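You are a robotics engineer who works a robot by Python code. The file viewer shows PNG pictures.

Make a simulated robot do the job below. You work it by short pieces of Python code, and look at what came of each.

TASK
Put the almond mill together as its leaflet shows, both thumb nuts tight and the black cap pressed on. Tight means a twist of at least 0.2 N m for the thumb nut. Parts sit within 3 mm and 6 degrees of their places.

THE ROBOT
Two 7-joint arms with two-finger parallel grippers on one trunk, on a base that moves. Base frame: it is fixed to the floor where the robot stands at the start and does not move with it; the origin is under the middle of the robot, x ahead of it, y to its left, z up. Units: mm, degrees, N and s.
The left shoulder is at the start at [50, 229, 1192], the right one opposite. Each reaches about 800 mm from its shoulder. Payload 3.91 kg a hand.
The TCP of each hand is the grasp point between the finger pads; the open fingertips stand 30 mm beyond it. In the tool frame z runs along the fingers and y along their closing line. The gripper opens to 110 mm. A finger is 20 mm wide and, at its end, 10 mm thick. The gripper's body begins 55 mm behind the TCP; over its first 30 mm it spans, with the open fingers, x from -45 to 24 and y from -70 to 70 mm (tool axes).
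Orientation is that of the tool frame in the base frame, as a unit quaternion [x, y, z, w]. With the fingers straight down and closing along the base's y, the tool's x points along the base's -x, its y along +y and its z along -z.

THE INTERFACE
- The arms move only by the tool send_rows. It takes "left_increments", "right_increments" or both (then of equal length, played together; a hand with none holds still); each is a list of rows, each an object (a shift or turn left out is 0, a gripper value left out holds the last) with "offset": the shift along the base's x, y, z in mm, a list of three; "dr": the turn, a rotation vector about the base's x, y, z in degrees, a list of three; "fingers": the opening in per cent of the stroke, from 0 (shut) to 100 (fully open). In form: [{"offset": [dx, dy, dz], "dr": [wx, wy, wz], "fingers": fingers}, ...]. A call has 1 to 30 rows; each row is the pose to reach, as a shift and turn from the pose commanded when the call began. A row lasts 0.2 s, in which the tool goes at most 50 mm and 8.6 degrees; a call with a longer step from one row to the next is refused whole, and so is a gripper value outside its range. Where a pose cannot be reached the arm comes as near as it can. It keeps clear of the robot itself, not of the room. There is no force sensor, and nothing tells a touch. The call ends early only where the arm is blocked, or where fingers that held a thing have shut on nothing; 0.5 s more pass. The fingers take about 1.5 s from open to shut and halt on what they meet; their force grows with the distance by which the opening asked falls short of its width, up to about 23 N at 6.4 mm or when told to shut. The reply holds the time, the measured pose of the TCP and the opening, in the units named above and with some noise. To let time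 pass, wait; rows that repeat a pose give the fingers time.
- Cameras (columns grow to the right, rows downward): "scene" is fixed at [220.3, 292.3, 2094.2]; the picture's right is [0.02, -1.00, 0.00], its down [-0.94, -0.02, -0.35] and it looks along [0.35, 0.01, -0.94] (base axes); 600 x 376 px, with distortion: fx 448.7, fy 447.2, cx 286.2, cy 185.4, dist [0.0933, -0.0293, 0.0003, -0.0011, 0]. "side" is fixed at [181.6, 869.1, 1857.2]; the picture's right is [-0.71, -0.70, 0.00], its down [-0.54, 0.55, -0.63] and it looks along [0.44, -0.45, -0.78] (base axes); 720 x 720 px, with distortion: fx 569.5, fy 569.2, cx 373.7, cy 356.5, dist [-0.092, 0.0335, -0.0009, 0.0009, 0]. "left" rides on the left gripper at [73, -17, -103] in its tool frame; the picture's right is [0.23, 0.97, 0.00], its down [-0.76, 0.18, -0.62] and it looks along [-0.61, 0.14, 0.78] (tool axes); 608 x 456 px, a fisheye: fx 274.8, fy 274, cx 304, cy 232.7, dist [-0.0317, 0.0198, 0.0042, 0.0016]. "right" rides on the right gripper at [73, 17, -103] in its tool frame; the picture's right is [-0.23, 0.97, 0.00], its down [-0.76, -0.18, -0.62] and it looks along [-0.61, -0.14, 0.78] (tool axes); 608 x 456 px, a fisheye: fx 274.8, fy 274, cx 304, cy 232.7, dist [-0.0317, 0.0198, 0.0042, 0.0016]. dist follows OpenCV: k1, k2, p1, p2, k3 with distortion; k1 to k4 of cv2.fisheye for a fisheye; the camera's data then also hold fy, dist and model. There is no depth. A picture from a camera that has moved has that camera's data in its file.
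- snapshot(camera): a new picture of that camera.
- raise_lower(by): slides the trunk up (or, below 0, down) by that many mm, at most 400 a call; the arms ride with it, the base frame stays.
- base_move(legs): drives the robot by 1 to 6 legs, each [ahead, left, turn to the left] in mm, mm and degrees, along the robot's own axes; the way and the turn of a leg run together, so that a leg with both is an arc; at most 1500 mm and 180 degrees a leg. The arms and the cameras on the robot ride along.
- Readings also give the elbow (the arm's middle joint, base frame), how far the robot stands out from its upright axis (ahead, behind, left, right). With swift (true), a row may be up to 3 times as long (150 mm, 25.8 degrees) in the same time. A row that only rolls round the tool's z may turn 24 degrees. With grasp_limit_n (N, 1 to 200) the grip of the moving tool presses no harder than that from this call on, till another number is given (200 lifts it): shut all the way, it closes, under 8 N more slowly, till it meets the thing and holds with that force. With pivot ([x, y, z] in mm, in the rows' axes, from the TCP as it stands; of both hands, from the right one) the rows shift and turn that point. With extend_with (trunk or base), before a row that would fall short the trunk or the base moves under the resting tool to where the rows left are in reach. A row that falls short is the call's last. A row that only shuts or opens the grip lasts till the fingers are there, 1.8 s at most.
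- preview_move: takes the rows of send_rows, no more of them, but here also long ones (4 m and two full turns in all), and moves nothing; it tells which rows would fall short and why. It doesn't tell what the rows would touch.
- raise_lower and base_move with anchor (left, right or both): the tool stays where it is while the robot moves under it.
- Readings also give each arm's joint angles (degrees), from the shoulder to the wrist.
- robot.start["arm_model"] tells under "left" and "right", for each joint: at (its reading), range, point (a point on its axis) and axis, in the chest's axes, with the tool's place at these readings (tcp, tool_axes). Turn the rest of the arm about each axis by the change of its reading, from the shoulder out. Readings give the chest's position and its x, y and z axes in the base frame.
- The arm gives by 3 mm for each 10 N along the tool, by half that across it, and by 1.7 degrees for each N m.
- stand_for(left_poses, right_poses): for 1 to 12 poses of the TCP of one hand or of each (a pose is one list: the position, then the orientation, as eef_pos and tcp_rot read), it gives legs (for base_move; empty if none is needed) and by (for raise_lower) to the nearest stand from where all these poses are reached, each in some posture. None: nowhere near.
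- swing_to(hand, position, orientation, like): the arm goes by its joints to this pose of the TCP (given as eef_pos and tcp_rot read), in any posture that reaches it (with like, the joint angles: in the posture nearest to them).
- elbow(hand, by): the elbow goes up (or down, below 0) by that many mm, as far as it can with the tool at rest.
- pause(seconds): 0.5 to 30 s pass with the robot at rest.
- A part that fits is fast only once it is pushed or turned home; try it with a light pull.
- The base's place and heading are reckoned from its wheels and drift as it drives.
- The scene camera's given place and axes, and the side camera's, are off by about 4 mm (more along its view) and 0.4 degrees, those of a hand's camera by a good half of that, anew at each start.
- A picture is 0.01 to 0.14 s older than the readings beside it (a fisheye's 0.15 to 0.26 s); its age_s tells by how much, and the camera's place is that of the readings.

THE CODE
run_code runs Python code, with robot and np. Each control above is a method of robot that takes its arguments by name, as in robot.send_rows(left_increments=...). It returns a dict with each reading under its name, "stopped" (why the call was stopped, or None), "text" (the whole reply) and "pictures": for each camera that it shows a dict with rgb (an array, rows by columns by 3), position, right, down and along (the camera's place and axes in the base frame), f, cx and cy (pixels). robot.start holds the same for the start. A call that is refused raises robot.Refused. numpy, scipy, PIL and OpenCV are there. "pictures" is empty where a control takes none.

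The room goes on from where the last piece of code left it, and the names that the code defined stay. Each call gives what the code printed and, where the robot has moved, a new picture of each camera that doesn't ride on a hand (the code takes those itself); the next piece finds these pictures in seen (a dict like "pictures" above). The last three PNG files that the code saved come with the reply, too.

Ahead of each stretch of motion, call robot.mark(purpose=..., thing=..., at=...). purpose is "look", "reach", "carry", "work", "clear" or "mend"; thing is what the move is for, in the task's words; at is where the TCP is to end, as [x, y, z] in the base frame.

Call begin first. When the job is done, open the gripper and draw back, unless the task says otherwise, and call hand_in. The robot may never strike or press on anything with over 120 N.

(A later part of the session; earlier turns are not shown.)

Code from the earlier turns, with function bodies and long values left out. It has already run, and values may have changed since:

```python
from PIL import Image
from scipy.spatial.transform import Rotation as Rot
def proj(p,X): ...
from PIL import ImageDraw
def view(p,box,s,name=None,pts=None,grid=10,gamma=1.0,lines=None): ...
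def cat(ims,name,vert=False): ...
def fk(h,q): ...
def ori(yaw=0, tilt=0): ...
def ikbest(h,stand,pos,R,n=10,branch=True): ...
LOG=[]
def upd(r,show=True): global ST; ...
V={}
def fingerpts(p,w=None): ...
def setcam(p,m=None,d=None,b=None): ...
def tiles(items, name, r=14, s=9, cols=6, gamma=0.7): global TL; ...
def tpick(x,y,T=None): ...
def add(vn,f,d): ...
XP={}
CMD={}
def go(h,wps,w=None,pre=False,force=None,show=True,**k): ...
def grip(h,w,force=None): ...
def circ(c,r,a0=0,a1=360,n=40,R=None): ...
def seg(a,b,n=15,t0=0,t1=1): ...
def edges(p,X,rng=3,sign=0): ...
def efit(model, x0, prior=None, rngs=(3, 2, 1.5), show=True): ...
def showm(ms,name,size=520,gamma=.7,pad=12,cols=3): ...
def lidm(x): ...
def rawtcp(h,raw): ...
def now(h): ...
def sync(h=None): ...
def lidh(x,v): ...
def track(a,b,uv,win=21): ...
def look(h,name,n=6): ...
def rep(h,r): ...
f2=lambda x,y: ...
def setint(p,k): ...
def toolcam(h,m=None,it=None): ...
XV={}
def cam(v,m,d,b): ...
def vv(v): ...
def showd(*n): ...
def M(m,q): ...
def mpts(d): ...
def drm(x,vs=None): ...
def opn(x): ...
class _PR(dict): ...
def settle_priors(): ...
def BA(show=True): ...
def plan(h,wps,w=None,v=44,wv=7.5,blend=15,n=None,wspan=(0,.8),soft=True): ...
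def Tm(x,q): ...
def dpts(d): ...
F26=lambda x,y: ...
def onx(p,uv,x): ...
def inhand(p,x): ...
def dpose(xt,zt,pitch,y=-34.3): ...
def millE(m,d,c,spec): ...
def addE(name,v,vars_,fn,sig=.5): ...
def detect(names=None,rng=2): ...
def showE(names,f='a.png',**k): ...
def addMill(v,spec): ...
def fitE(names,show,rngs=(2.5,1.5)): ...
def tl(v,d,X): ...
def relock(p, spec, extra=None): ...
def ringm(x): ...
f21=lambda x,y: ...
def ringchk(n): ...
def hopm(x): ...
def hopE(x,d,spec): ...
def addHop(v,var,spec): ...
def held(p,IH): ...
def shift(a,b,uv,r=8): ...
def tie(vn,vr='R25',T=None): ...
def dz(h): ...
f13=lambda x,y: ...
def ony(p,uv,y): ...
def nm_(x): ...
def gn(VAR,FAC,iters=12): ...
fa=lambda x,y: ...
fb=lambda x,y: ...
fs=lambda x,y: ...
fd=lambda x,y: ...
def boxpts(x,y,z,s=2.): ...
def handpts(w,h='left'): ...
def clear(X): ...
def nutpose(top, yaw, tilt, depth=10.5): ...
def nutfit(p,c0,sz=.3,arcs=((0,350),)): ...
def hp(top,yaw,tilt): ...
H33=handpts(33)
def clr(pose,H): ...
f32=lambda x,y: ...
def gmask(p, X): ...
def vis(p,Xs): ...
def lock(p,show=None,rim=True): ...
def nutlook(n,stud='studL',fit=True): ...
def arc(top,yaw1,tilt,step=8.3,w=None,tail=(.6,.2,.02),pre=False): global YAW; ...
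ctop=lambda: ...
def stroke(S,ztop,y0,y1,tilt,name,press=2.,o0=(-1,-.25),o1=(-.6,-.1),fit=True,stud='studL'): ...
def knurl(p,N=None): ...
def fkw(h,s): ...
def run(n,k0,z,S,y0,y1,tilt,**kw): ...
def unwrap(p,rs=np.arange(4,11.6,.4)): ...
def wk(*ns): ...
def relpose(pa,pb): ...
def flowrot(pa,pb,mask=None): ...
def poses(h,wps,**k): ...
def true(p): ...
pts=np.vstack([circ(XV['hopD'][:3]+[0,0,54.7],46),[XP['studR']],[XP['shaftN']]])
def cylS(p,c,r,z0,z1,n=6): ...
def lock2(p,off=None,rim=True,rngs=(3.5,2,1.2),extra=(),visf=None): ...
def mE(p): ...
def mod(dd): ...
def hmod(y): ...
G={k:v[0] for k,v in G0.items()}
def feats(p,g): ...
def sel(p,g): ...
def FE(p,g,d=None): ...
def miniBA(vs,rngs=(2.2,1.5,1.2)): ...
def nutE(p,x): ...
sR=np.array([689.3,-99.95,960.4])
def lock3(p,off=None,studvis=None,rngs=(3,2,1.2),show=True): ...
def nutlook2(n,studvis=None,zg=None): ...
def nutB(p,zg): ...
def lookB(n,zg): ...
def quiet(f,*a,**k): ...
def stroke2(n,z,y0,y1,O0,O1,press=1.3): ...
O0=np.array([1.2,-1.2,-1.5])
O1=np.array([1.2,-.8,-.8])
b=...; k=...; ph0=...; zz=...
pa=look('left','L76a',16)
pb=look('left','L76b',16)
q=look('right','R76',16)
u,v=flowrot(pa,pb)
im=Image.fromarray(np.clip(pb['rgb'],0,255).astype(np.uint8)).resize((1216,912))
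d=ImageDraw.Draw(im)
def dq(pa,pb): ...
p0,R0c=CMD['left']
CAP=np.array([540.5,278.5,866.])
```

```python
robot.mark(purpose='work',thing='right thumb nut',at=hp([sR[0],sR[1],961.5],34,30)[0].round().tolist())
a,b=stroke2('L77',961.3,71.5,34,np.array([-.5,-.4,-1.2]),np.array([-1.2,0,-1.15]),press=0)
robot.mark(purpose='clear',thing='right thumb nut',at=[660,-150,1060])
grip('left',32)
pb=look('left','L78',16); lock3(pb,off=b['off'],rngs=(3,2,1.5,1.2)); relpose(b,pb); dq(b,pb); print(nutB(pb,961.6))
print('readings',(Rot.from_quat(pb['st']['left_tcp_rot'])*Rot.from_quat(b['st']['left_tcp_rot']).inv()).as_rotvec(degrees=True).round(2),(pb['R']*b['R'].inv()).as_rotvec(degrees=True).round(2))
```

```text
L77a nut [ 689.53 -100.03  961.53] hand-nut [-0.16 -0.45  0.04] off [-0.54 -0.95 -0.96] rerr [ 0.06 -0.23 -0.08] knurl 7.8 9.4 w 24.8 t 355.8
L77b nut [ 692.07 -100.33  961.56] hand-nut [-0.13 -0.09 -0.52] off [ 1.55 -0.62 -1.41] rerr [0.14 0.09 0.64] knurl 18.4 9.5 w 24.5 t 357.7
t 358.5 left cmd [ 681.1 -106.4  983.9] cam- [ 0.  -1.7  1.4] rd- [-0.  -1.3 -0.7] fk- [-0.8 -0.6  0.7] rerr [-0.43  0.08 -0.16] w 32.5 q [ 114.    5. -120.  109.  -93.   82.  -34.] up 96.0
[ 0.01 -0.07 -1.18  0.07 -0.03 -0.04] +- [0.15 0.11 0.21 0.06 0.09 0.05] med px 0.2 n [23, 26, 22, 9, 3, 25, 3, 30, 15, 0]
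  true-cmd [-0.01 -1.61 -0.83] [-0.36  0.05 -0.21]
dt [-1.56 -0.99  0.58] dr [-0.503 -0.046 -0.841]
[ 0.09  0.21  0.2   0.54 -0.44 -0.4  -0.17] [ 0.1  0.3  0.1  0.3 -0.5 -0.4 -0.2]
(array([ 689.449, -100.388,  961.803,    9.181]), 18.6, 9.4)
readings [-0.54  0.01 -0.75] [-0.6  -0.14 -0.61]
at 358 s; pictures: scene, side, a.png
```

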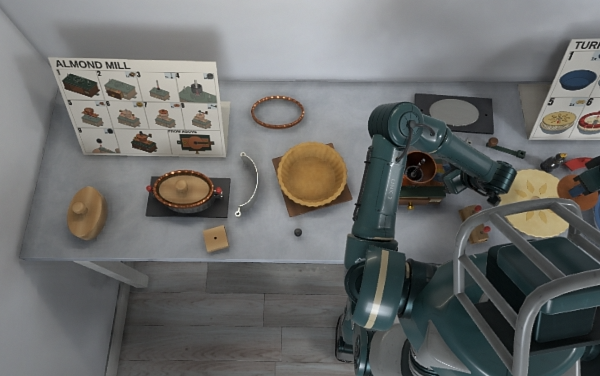

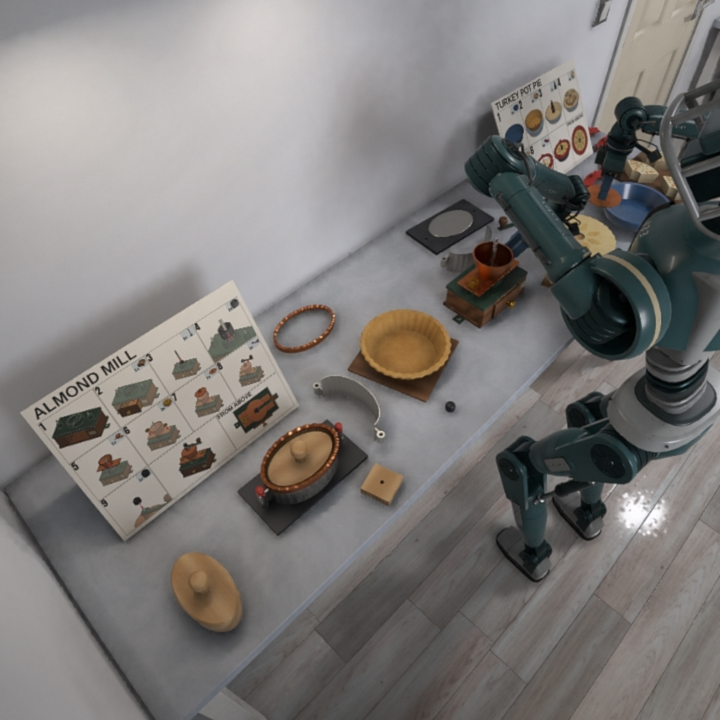

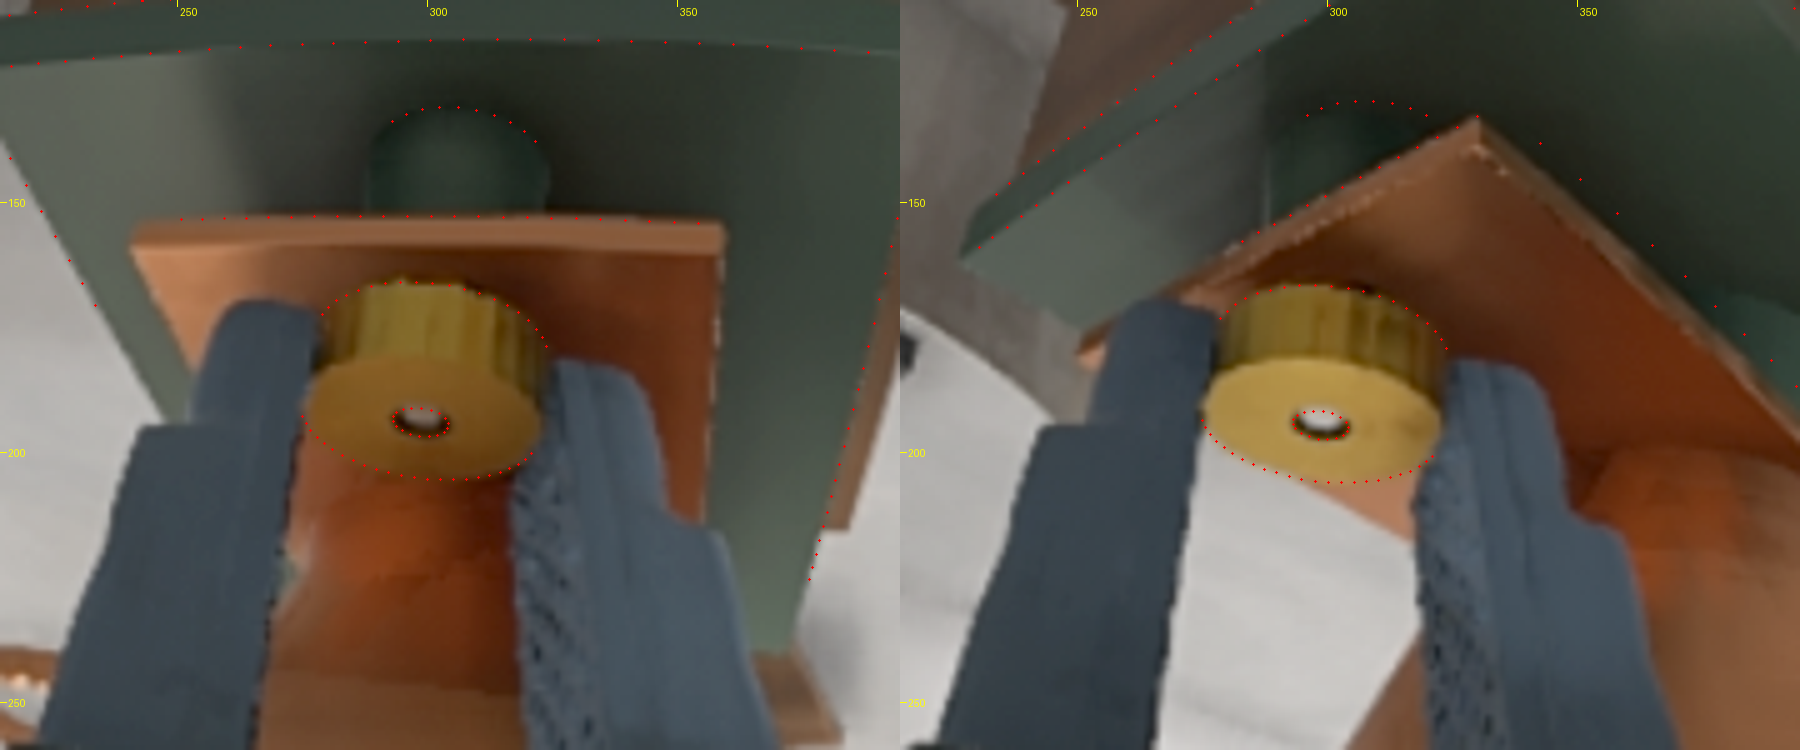

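```python
p0,R0c=CMD['left']
for yw,tl in((37,0),(37,-10),(20,-15),(37,-15),(0,-15),(37,-20)):
    Rc=ori(yw,tl); g=CAP+[0,0,-2]-Rc.apply([0,0,30])
    wps=[(p0+np.array([-.3,-.55,.78])*60,None),((660,-110,1110),ori(34,22)),((680,110,1110),ori((34+yw)/2,0)),((620,270,1010),Rc),(g-Rc.apply([0,0,45]),Rc)]
    print(yw,tl,min(clr(ps,H33) for ps in poses('left',wps)[1:]),len(poses('left',wps))); go('left',wps+[(g,None)],w=42,wspan=(.3,.8),pre=True)
print(XP.keys())
cat([view(V['L56'],(343,138,383,178),16,gamma=.5),view(V['L78'],(520,208,560,248),16,gamma=.5)],'a.png')
```

```text
37 0 22.8 19
every row is in reach
37 -10 22.6 19
every row is in reach
20 -15 22.5 19
every row is in reach
37 -15 22.6 19
every row is in reach
0 -15 22.4 19
every row is in reach
37 -20 22.5 19
every row is in reach
dict_keys(['top FL', 'top FR', 'top BL', 'top BR', 'bush', 'studL', 'studR', 'screwL', 'base FL', 'lidhole', 'nutA', 'nutB', 'cap', 'crankhole', 'crankknob', 'crankend', 'hop FL', 'hop BL', 'hop FR', 'hop holeL', 'hop rim', 'dr BL', 'dr BR', 'dr FLtop', 'dr FRtop', 'dr FLbot', 'dr knob', 'shaft top', 'cone base', 'blk1', 'blk2', 'blk3', 'blk4', 'ring', 'dr FRbot', 'bd1', 'bd2', 'bd3', 'eye', 'pin0', 'pin1', 'hop holeR', 'eye2', 'shaftM', 'shaftN'])
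at 358 s; pictures: scene, side, a.png
```

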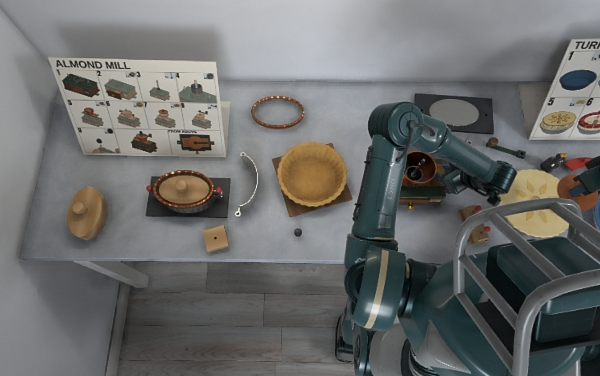

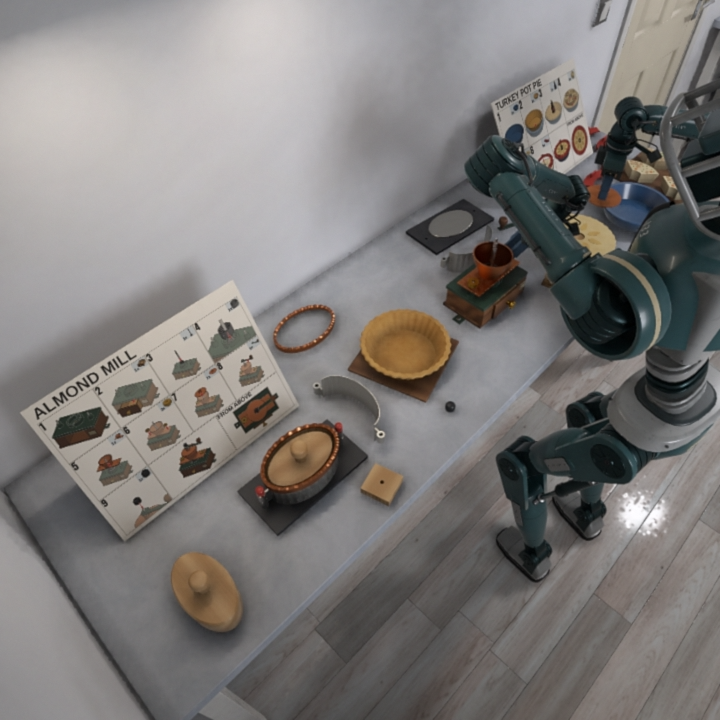

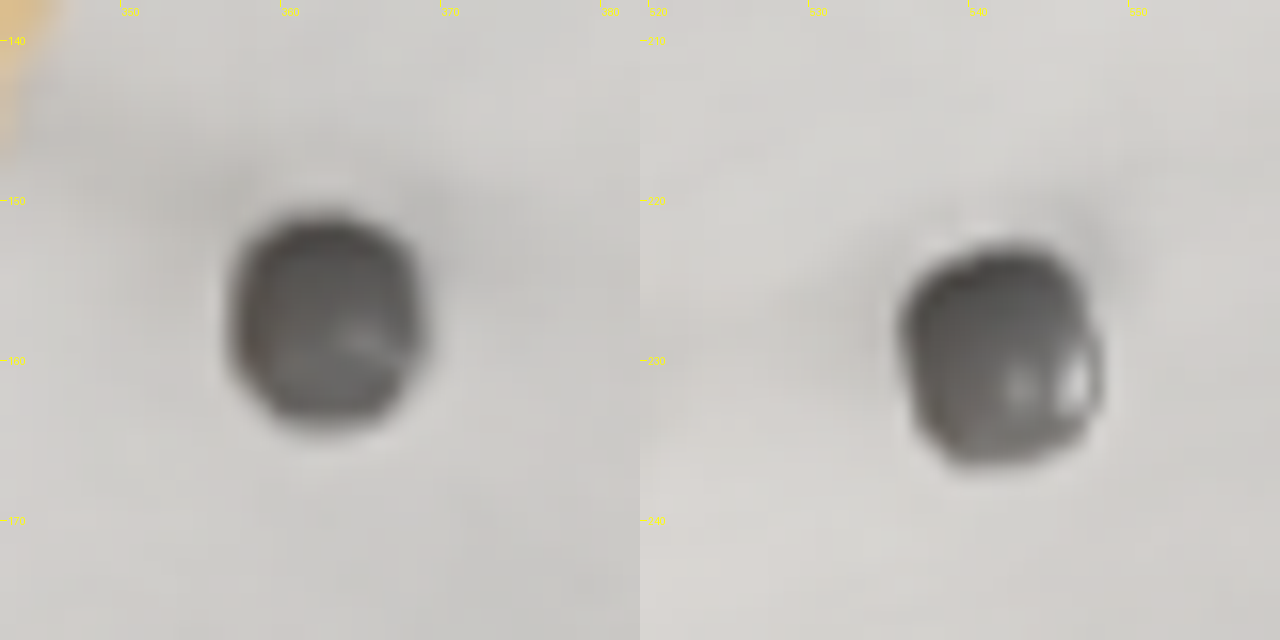

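```python
Rc=ori(5,0); g=CAP+[0,0,28]
wps=[(p0+np.array([-.3,-.55,.78])*60,None),((660,-110,1110),ori(32,22)),((680,110,1110),ori(20,3)),((620,270,1010),Rc),(g+[0,0,40],Rc)]
rows,_=plan('left',wps+[(g,None)],42,wspan=(.3,.8)); txt=robot.preview_move(left_increments=rows)['text']; print(txt); assert 'every row' in txt
robot.mark(purpose='reach',thing='black cap',at=g.round().tolist())
go('left',wps,w=42,wspan=(.3,.8))
p=look('left','L79',10); u=proj(p,CAP).astype(int)
cat([view(p,(0,0,608,456),1.7,pts=circ(CAP-[0,0,6],11),grid=50,gamma=.7),view(p,(u[0]-30,u[1]-30,u[0]+30,u[1]+30),13,gamma=.5)],'a.png')
```

```text
every row is in reach
t 362.4 left cmd [540.5 278.5 934. ] cam- [-1.1 -1.3  0.1] rd- [-0.1 -1.2 -0.6] fk- [-0.3 -0.8 -0.8] rerr [-0.07 -0.08  0.27] w 42.4 q [ 112.  123. -121.  144. -107.   92. -140.] up 96.0
at 362 s; pictures: scene, side, a.png
```

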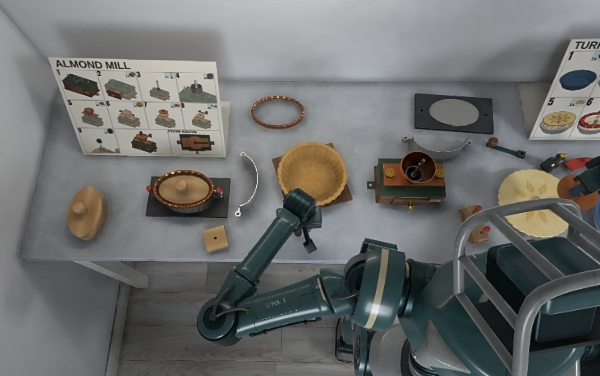

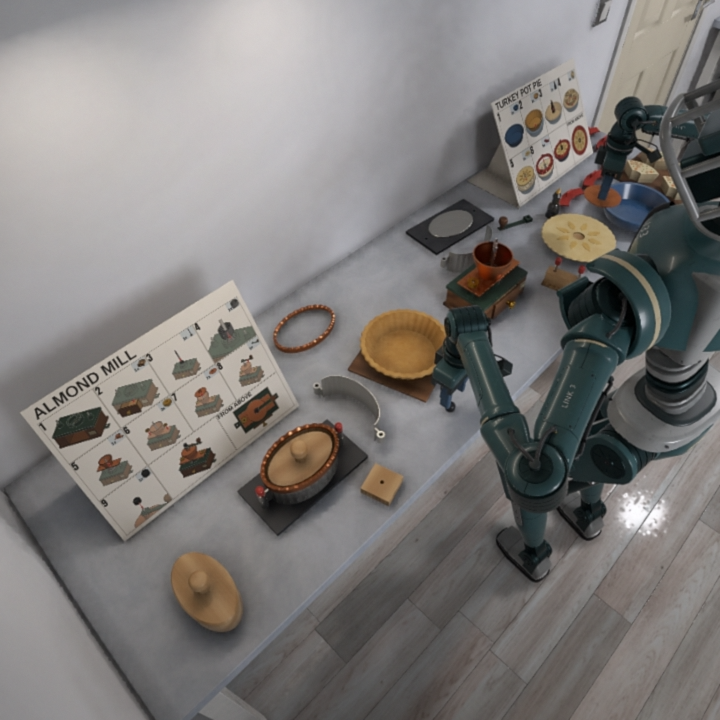

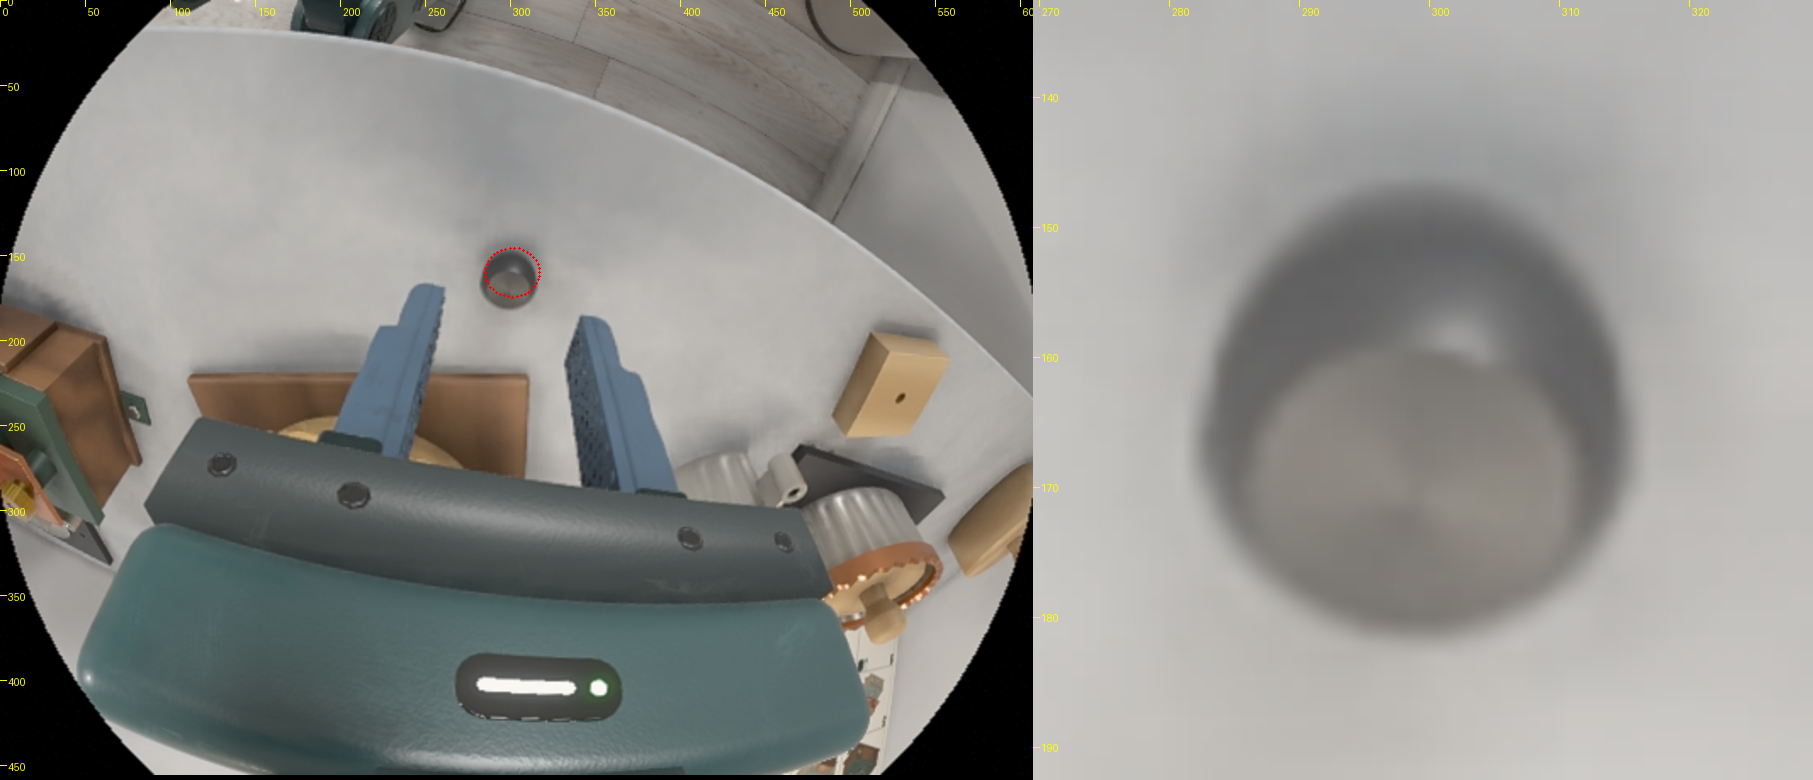

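```python
def capE(p,x,D,parts='tbm'):
    # x: centre of the base; D: r base, r mid, z mid, r top, z top
    az=np.degrees(np.arctan2(*(p['position']-x[:3])[1::-1])); o=[]
    if 't' in parts: o.append(circ(x+[0,0,D[4]],D[3],az-110,az+110,22))
    if 'T' in parts: o.append(circ(x+[0,0,D[4]],D[3],az+130,az+230,8))
    if 'b' in parts: o.append(circ(x,D[0],az-55,az+55,12))
    if 'm' in parts: o+=[circ(x+[0,0,D[2]],D[1],az+85,az+115,5),circ(x+[0,0,D[2]],D[1],az-115,az-85,5)]
    return [(p,X) for X in o]
x=efit(lambda x:capE(p,x[:3],x[3:8])+capE(V['L78'],x[:3]+x[8:11],x[3:8],'Tbm'),[541.5,277.5,860,9.5,11,10,8,16,0,0,0],[3,3,.3,2,2,3,2,3,3,3,3],rngs=(3.5,2,1.5,1.2))
capx=x[:3]; CD=x[3:8]
showm(capE(p,x[:3],x[3:8],'tbmT')+capE(V['L78'],x[:3]+x[8:11],x[3:8],'Tbm'),'a.png',700,gamma=.5,pad=6)
```

```text
[540.79 277.22 860.01   9.75  10.76  12.61   7.97  16.82   0.28   0.35   0.26] +- [0.37 0.12 0.3  0.32 0.15 0.68 0.17 0.45 0.52 2.73 1.13] med px 0.11 n [16, 12, 5, 5, 8, 12, 5, 5]
at 362 s; pictures: a.png
```

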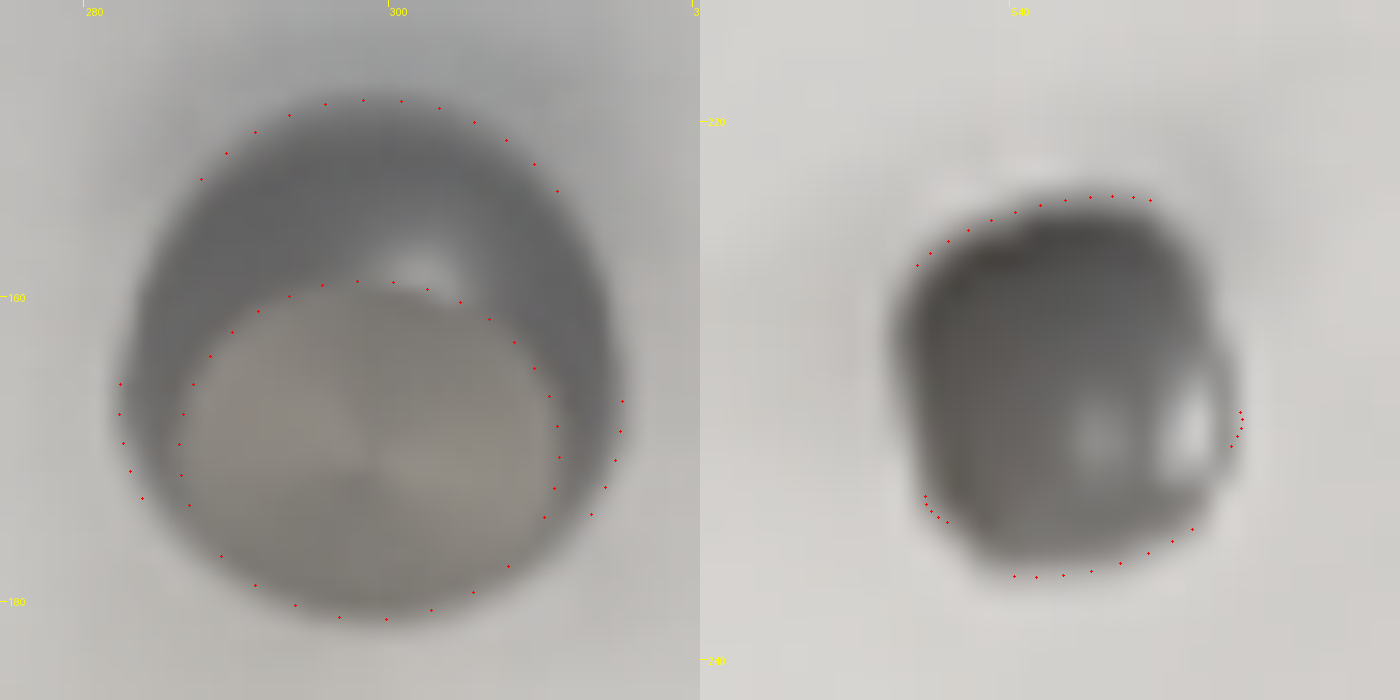

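```python
go('left',[((541.2,278.1,896),None)],w=32,v=25)
p=look('left','L80',10); x=efit(lambda x:capE(p,x,CD,'tbmT'),capx,[3,3,3],rngs=(4,2,1.5)); t,R=true(p); print('in tool',R.inv().apply(x-t).round(2))
view(p,(230,130,380,260),6,'a.png',gamma=.6,pts=np.vstack([a[1] for a in capE(p,x,CD,'tbmT')]))
```

```text
t 363.9 left cmd [541.2 278.1 896. ] cam- [-0.9  0.   1.5] rd- [0.7 0.4 0.5] fk- [-0.6 -0.1 -0.6] rerr [0.04 0.23 0.22] w 31.6 q [ 102.  119. -125.  141. -112.   80. -137.] up 96.0
[541.24 278.87 861.32] +- [0.27 0.1  0.5 ] med px 0.18 n [18, 8, 12, 5, 5]
in tool [-0.31  0.5  35.7 ]
at 364 s; pictures: scene, side, a.png
```

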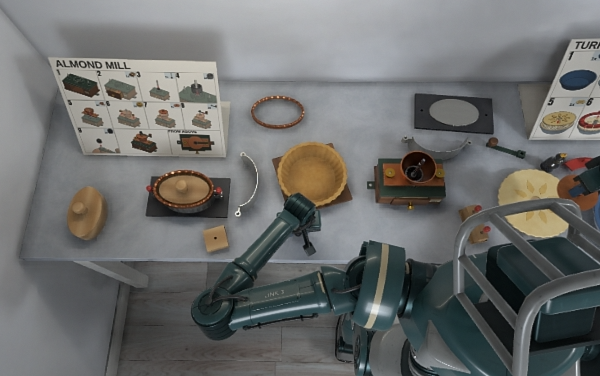

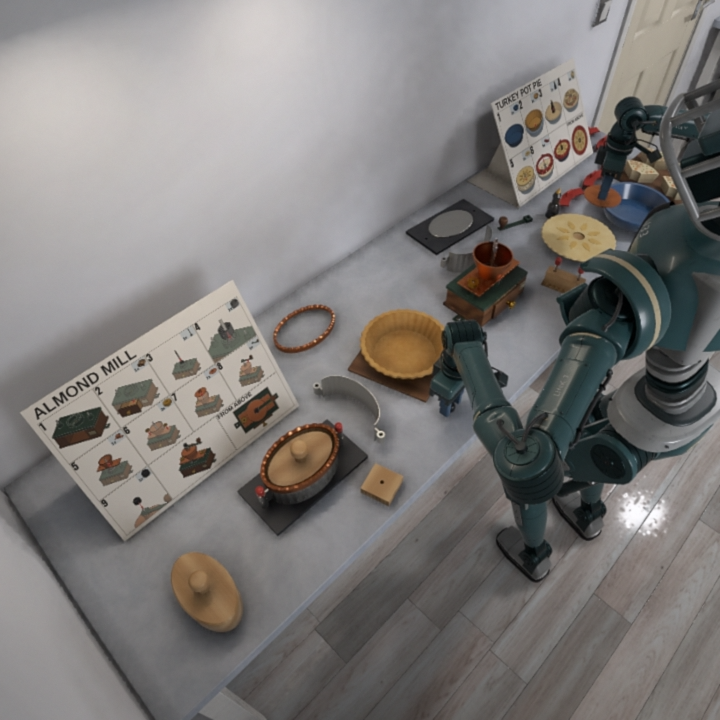

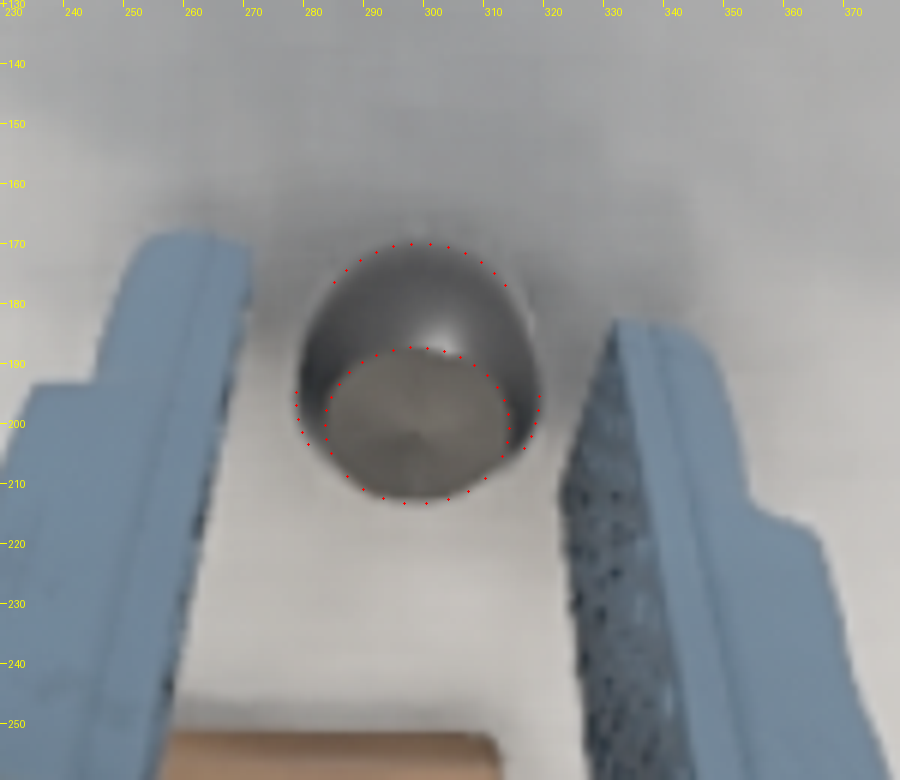

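```python
grip('left',0)
p=look('left','L81',10); x=efit(lambda x:capE(p,x,CD,'tbT'),x,[3,3,.7],rngs=(4,2,1.5)); t,R=true(p); CI=R.inv().apply(x-t); print('in tool',CI.round(2))
view(p,(230,130,380,260),6,'a.png',gamma=.6,pts=np.vstack([a[1] for a in capE(p,x,CD,'tbmT')]))
def synth(h,pos,R):
    q=dict(V['L81' if h=='left' else 'R76']); q['tcp']=np.array(pos,float); q['R']=R; return setcam(q,d=np.zeros(6),b=np.zeros(3))
tp=np.array([[689,-34,1002],[689,-34,1046],[689,-34,1075],[642,-34,1055],[736,-34,1055],[689,32,961]])
for pos,yw in(((685,165,1035),-22),((685,165,1050),-22),((700,150,1050),-15),((700,150,1050),-25),((720,150,1060),-15)):
    print(pos,yw,proj(synth('left',pos,ori(yw,0)),tp).round().tolist())
    go('left',[((560,275,945),None),((650,230,1010),ori(-8,0)),(pos,ori(yw,0))],pre=True)
```

```text
t 364.5 left cmd [541.2 278.1 896. ] cam- [-0.7 -0.1  1.6] rd- [0.8 0.2 0.6] fk- [-0.2 -0.2 -0.2] rerr [0.03 0.22 0.24] w 21.3 q [ 103.  119. -125.  141. -112.   80. -137.] up 96.0
[541.63 278.31 861.79] +- [0.28 0.11 0.52] med px 0.22 n [19, 8, 12]
in tool [-0.55  0.07 35.33]
(685, 165, 1035) -22 [[72.0, 235.0], [44.0, 271.0], [24.0, 299.0], [-0.0, 231.0], [74.0, 318.0], [144.0, 195.0]]
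every row is in reach
(685, 165, 1050) -22 [[81.0, 225.0], [54.0, 258.0], [34.0, 284.0], [13.0, 218.0], [81.0, 305.0], [152.0, 186.0]]
every row is in reach
(700, 150, 1050) -15 [[72.0, 185.0], [38.0, 217.0], [12.0, 244.0], [-2.0, 165.0], [62.0, 274.0], [155.0, 152.0]]
every row is in reach
(700, 150, 1050) -25 [[88.0, 217.0], [59.0, 251.0], [38.0, 279.0], [16.0, 209.0], [89.0, 301.0], [161.0, 174.0]]
every row is in reach
(720, 150, 1060) -15 [[71.0, 158.0], [34.0, 186.0], [7.0, 209.0], [-2.0, 130.0], [56.0, 245.0], [154.0, 126.0]]
every row is in reach
at 365 s; pictures: scene, side, a.png
```

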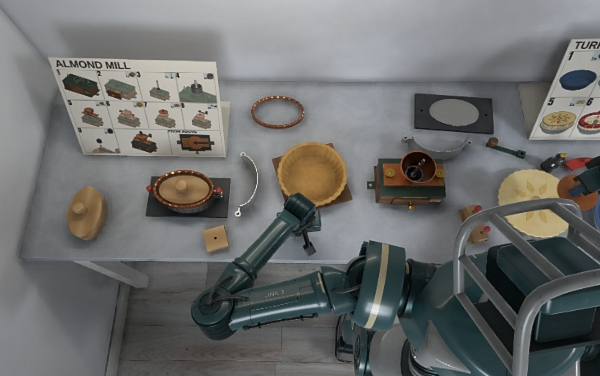

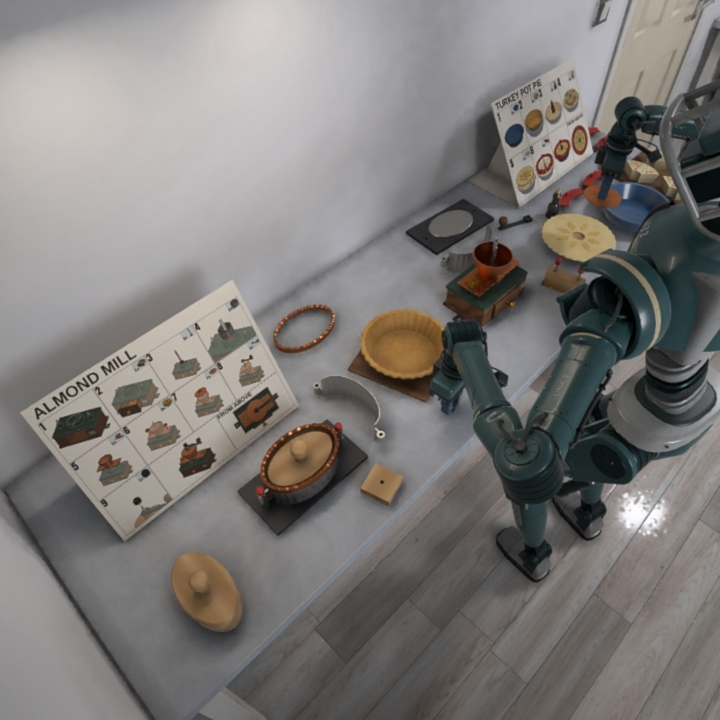

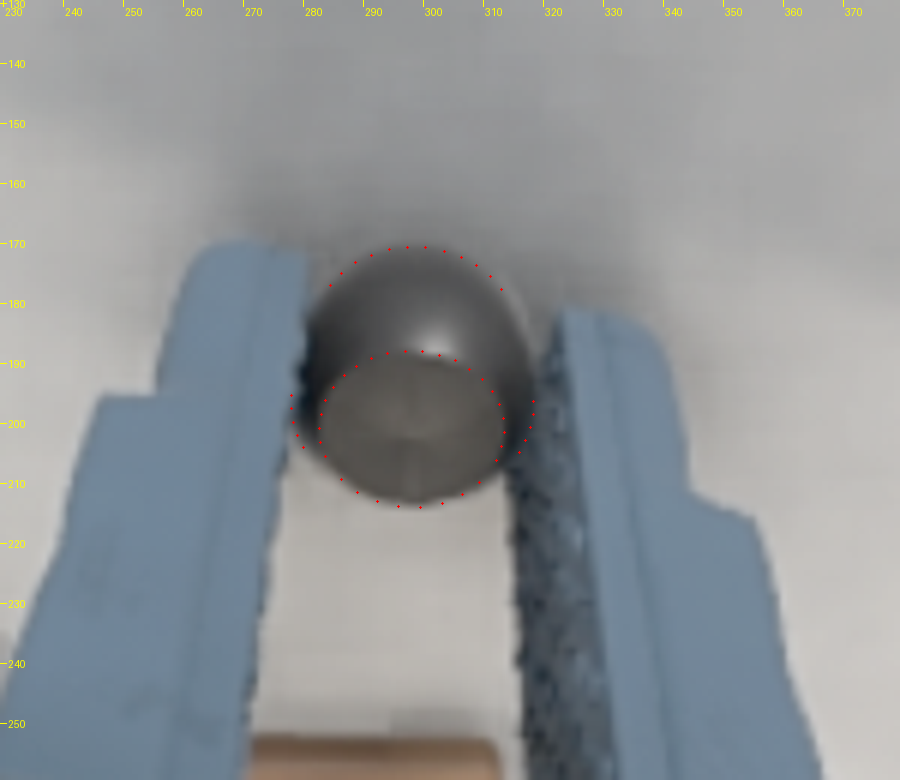

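```python
robot.mark(purpose='carry',thing='black cap',at=[705,160,1055])
go('left',[((560,275,945),None),((650,230,1010),ori(-8,0)),((705,160,1055),ori(-27,0))])
pl=look('left','L82',12)
robot.mark(purpose='carry',thing='lid',at=[689,-34,1037])
wps=[((670,-180,1108),None),((689,-33,1102),ori(22.15,0))]
rows,_=plan('right',wps+[((689,-33,1037),None)]); txt=robot.preview_move(right_increments=rows)['text']; print(txt); assert 'every row' in txt
print((CMD['right'][1]*ori(22.15,0).inv()).as_rotvec(degrees=True))
go('right',wps)
q=look('right','R83',12); pl2=look('left','L83',12)
cat([view(pl,(0,110,260,370),3.2,gamma=.7,pts=pts,grid=20),view(pl2,(0,110,260,370),3.2,gamma=.7,grid=20)],'a.png'); view(q,(150,20,460,290),3.5,'b.png',gamma=.7,pts=pts,grid=20)
```

```text
t 367.0 left cmd [ 705.  160. 1055.] cam- [-0.7 -1.5  1.7] rd- [ 1.1  0.5 -1.2] fk- [ 1.   0.6 -0.1] rerr [-0.42  0.34  0.37] w 21.3 q [ 114.   72. -106.  119.  -80.   92. -149.] up 96.0
every row is in reach
[-0.255  0.09   0.004]
t 369.7 right cmd [ 689.  -33. 1102.] cam- [ 0.1 -0.9  0.6] rd- [-0.4 -0.9 -0.6] fk- [-0.3 -1.4  0.9] rerr [ 0.14 -0.1  -0.23] w 22.9 q [ 101.   -7.  -83.   75.  -81.   98. -130.] up 96.0
at 370 s; pictures: scene, side, a.png, b.png
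```

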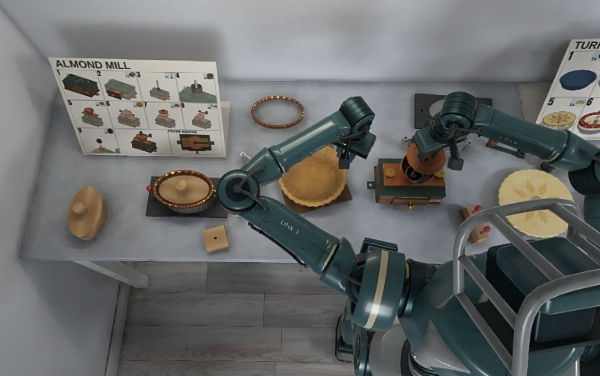

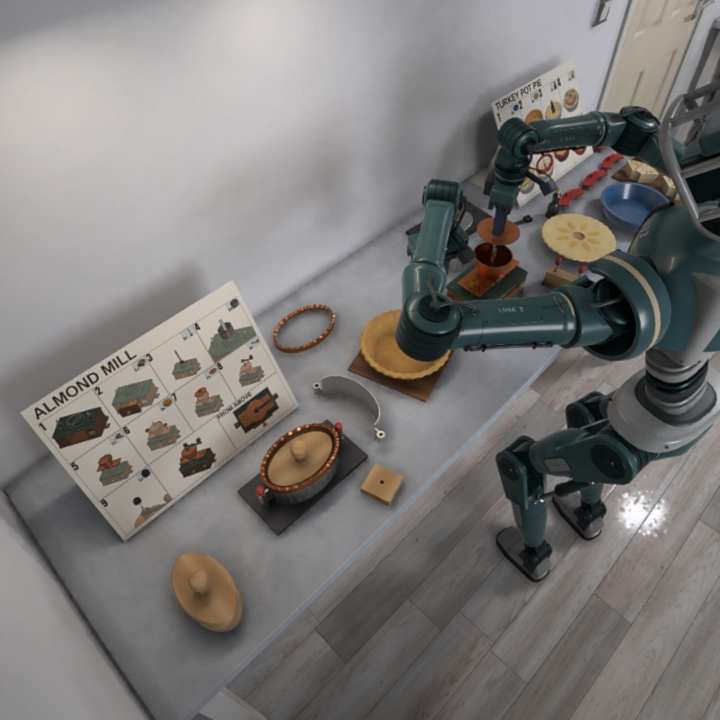

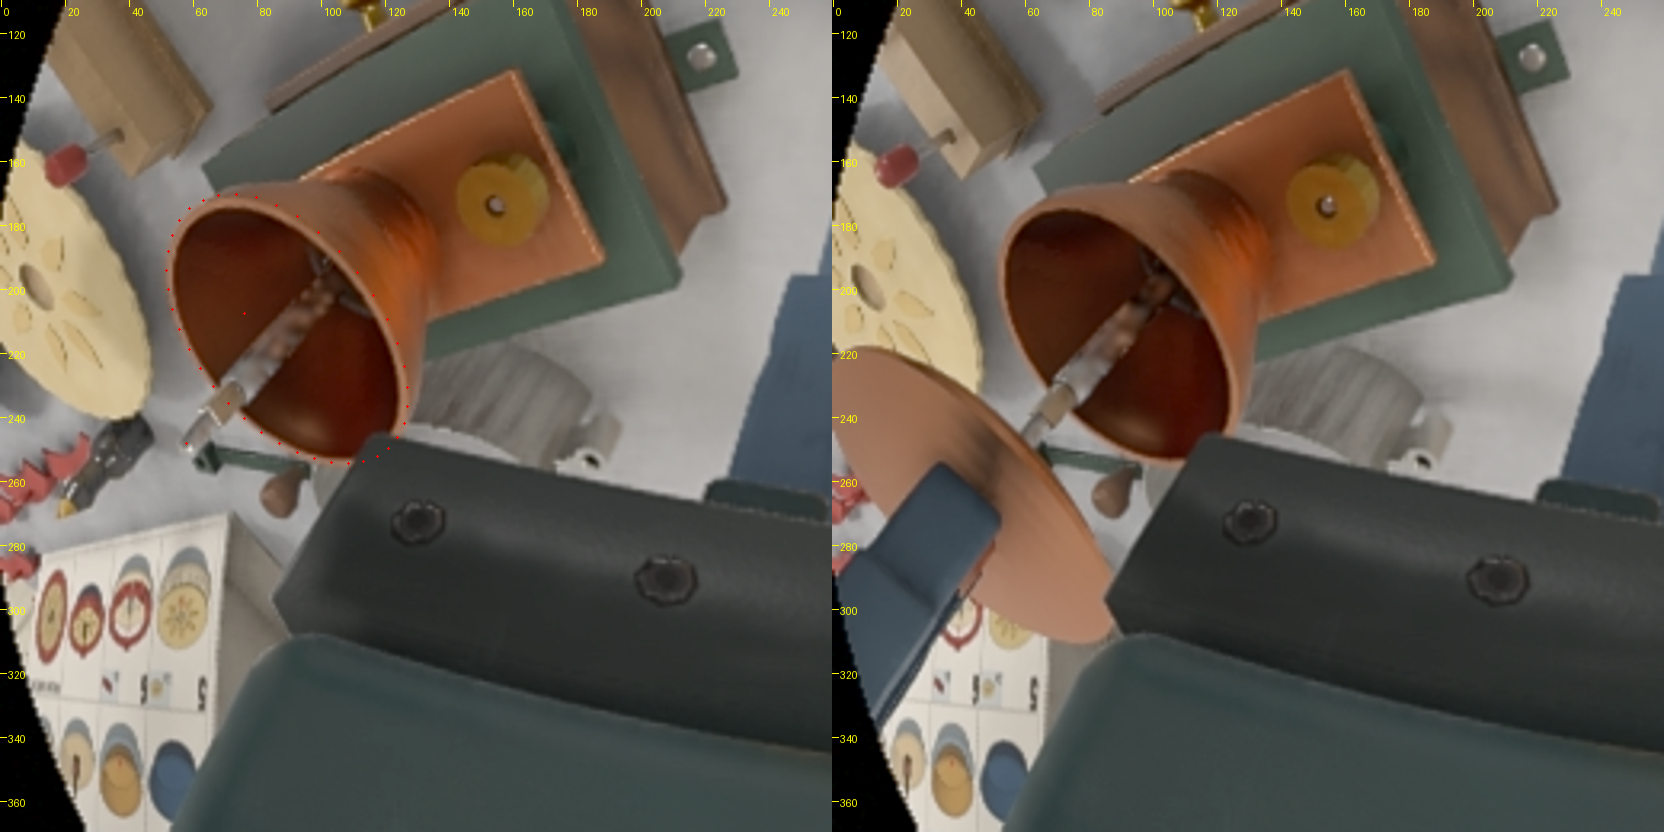

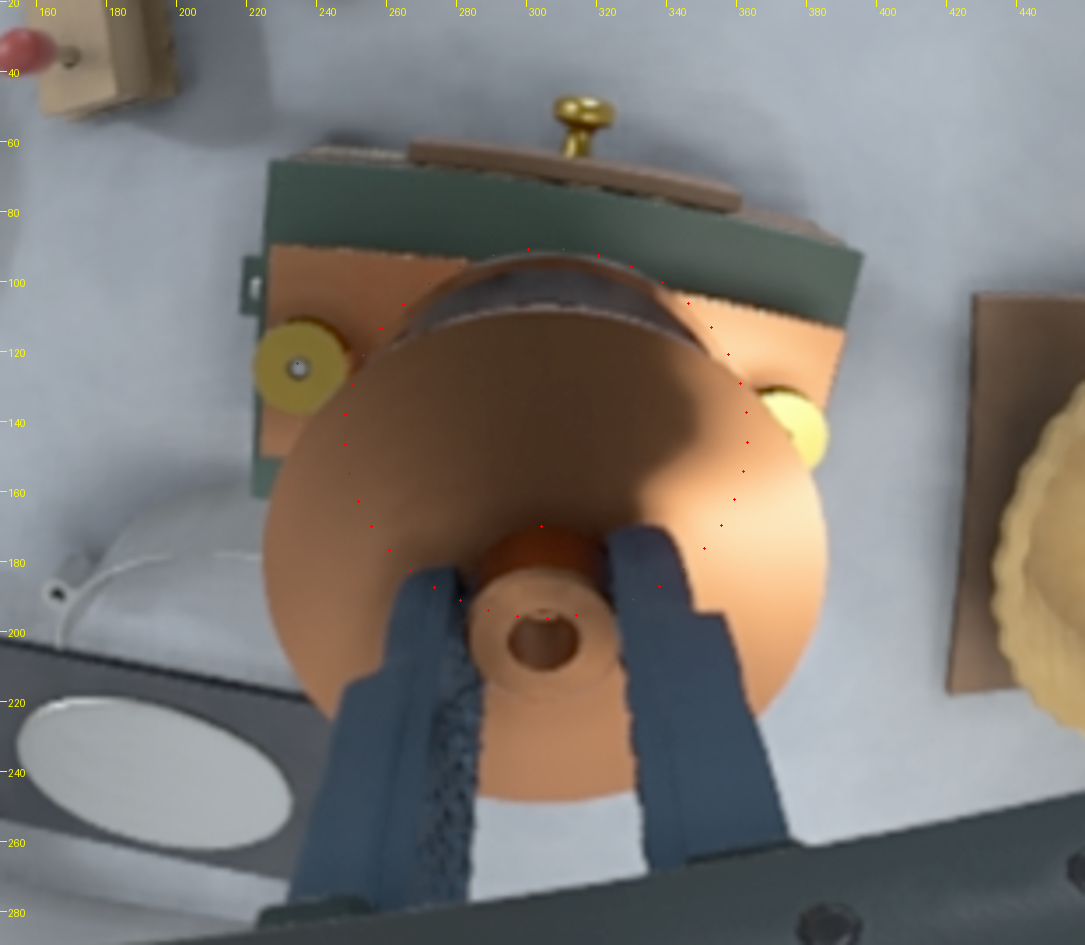

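```python
G['hz']=948.2; G['pt']=4.0
_feats=feats if '_feats' not in globals() else _feats
def feats(p,g):
    o=_feats(p,g)
    if p.get('late'):
        o.pop('!nut',None); o.pop('!boss',None); m=np.r_[XV['mill'][:3],g['myaw']]
        for s in(1,-1):
            c=M(m,[(0,s*g['sd'],g['nz']-m[2])])[0]; az=np.degrees(np.arctan2(*(p['c0']-c)[1::-1])); o['!n%d'%s]=circ(c,13.05,az+85,az+275,20)
    return o
def bowlmask(p,X):
    Q=p['position']+(X[:,None]-p['position'])*np.linspace(.02,.985,160)[None,:,None]; r=np.hypot(Q[...,0]-G['hx'],Q[...,1]-G['hy']); z=Q[...,2]-947.6
    return ((z>0)&(z<57)&(r<np.interp(z,[14,52],[32,49]))).any(1)
def discmask(c,r):
    def f(p,X):
        m=np.zeros(len(X),bool)
        for z in(c[2]-5,c[2]):
            Q=p['position']+(X-p['position'])*((z-p['position'][2])/(X[:,2]-p['position'][2]))[:,None]; m|=np.hypot(*(Q-c)[:,:2].T)<r
        return m
    return f
def sel(p,g):
    p['c0']=p['position'].copy(); o=[]
    for k,X in feats(p,g).items():
        ok=(~bowlmask(p,X) if k[:2]=='!n' else np.ones(len(X),bool)) if k[0]=='!' else ~gmask(p,X)
        if k[0]=='m' or k=='!boss':
            for z in(944,948.5):
                Q=p['position']+(X-p['position'])*((z-p['position'][2])/(X[:,2]-p['position'][2]))[:,None]; ok&=~((abs(Q[:,0]-689.5)<34)&(abs(Q[:,1]+33.1)<82))
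        if k in('mF','mbF'): ok&=abs(X[:,1]+34)>58
        if k in p.get('skip',()): ok[:]=False
        if p.get('occ'): ok&=~p['occ'](p,X)
        i=0
        while i<len(X):
            j=i
            while j<len(X) and ok[j]: j+=1
            if j-i>=3: o.append((k,i,j))
            i=j+1
    p['sel']=o; return o
def lock4(p,off=None,occ=None,skip=(),show=True):
    p['late']=True; p['occ']=occ; p['skip']=skip; return lock3(p,off=p['tcp']-p['cmd'][0] if off is None else off,rngs=(3,2,1.5,1.2),show=show)
lock4(pl); lock4(q,occ=discmask(np.array([689,-34,1068.]),50)); lock4(pl2,off=pl['off'],occ=discmask(np.array([689,-34,1068.]),50))
def lidE(q,pl,x,D):
    # x: centre of the disc's top edge and tilt; D: r disc, hub height, r hole, thickness
    X=np.r_[x[:5],0]; o=[(q,Tm(X,circ((0,0,0),D[0],a,b,n))) for a,b,n in((80,310,40),(2,32,8))]+[(q,Tm(X,circ((0,0,D[1]),D[2],0,340,18)))]
    if pl is not None: o+=[(pl,Tm(X,circ((0,0,0),D[0],-45,8,10))),(pl,Tm(X,circ((0,0,-D[3]),D[0],70,180,20)))]
    return o
x=efit(lambda x:lidE(q,pl2,x[:5],x[5:]),[689,-34.5,1068,0,0,47.2,16.6,5.03,3],[3,3,3,2,2,1,2,.5,2],rngs=(4,2.5,1.5,1.2)); LD=x[5:]; lid=x[:5]
t,R=true(q); print('lid in tool',R.inv().apply(x[:3]-t).round(2),'lid-cmd',(x[:3]-q['cmd'][0]).round(2))
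cat([view(pl2,(0,100,230,330),3.8,gamma=.7,pts=np.vstack(pl2['Xs']+[b for a,b in lidE(q,pl2,lid,LD) if a is pl2]),grid=20),view(q,(200,40,420,270),3.8,gamma=.7,pts=np.vstack(q['Xs']+[b for a,b in lidE(q,pl2,lid,LD) if a is q]),grid=20)],'a.png')
ax=lambda p:np.vstack(cylS(p,np.array([689.26,-34.]),4.65,985,1022,8)+cylS(p,np.array([689.26,-34.]),3,1035,1046.5,4))
cat([view(pl,(45,195,110,260),12,gamma=.7,pts=ax(pl)),view(V['R56'],(550,262,605,317),14,gamma=.7,pts=ax(V['R56']))],'b.png')
```

```text
[-1.26  1.08 -0.35  0.01 -0.25  0.12] +- [0.33 0.21 0.27 0.08 0.09 0.08] med px 0.18 n [5, 1, 15, 20, 11, 26, 30, 22, 1, 27, 20]
  true-cmd [-1.07  0.59 -0.1 ] [-0.41  0.08  0.5 ]
[ 3.44 -0.48  0.31 -0.06  1.8   0.02] +- [0.4  0.34 0.3  0.11 0.15 0.07] med px 0.19 n [5, 5, 7, 6, 6, 9, 13, 6, 6, 7, 7, 11]
  true-cmd [ 3.27 -1.36  0.29] [ 0.08  1.69 -0.21]
[-1.3   1.54 -0.42 -0.01 -0.2   0.06] +- [0.34 0.2  0.28 0.08 0.09 0.08] med px 0.19 n [2, 1, 15, 20, 11, 26, 30, 24, 2, 27, 18]
  true-cmd [-1.16  1.17 -0.17] [-0.41  0.13  0.45]
[ 690.84  -33.99 1068.18   -1.19   -1.43   47.75   11.3     6.01   -0.4 ] +- [0.22 0.12 0.49 0.36 0.33 0.16 0.56 0.17 0.84] med px 0.28 n [24, 7, 9, 7, 15]
lid in tool [ 0.27  0.46 34.14] lid-cmd [  1.84  -0.99 -33.82]
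at 370 s; pictures: a.png, b.png
```

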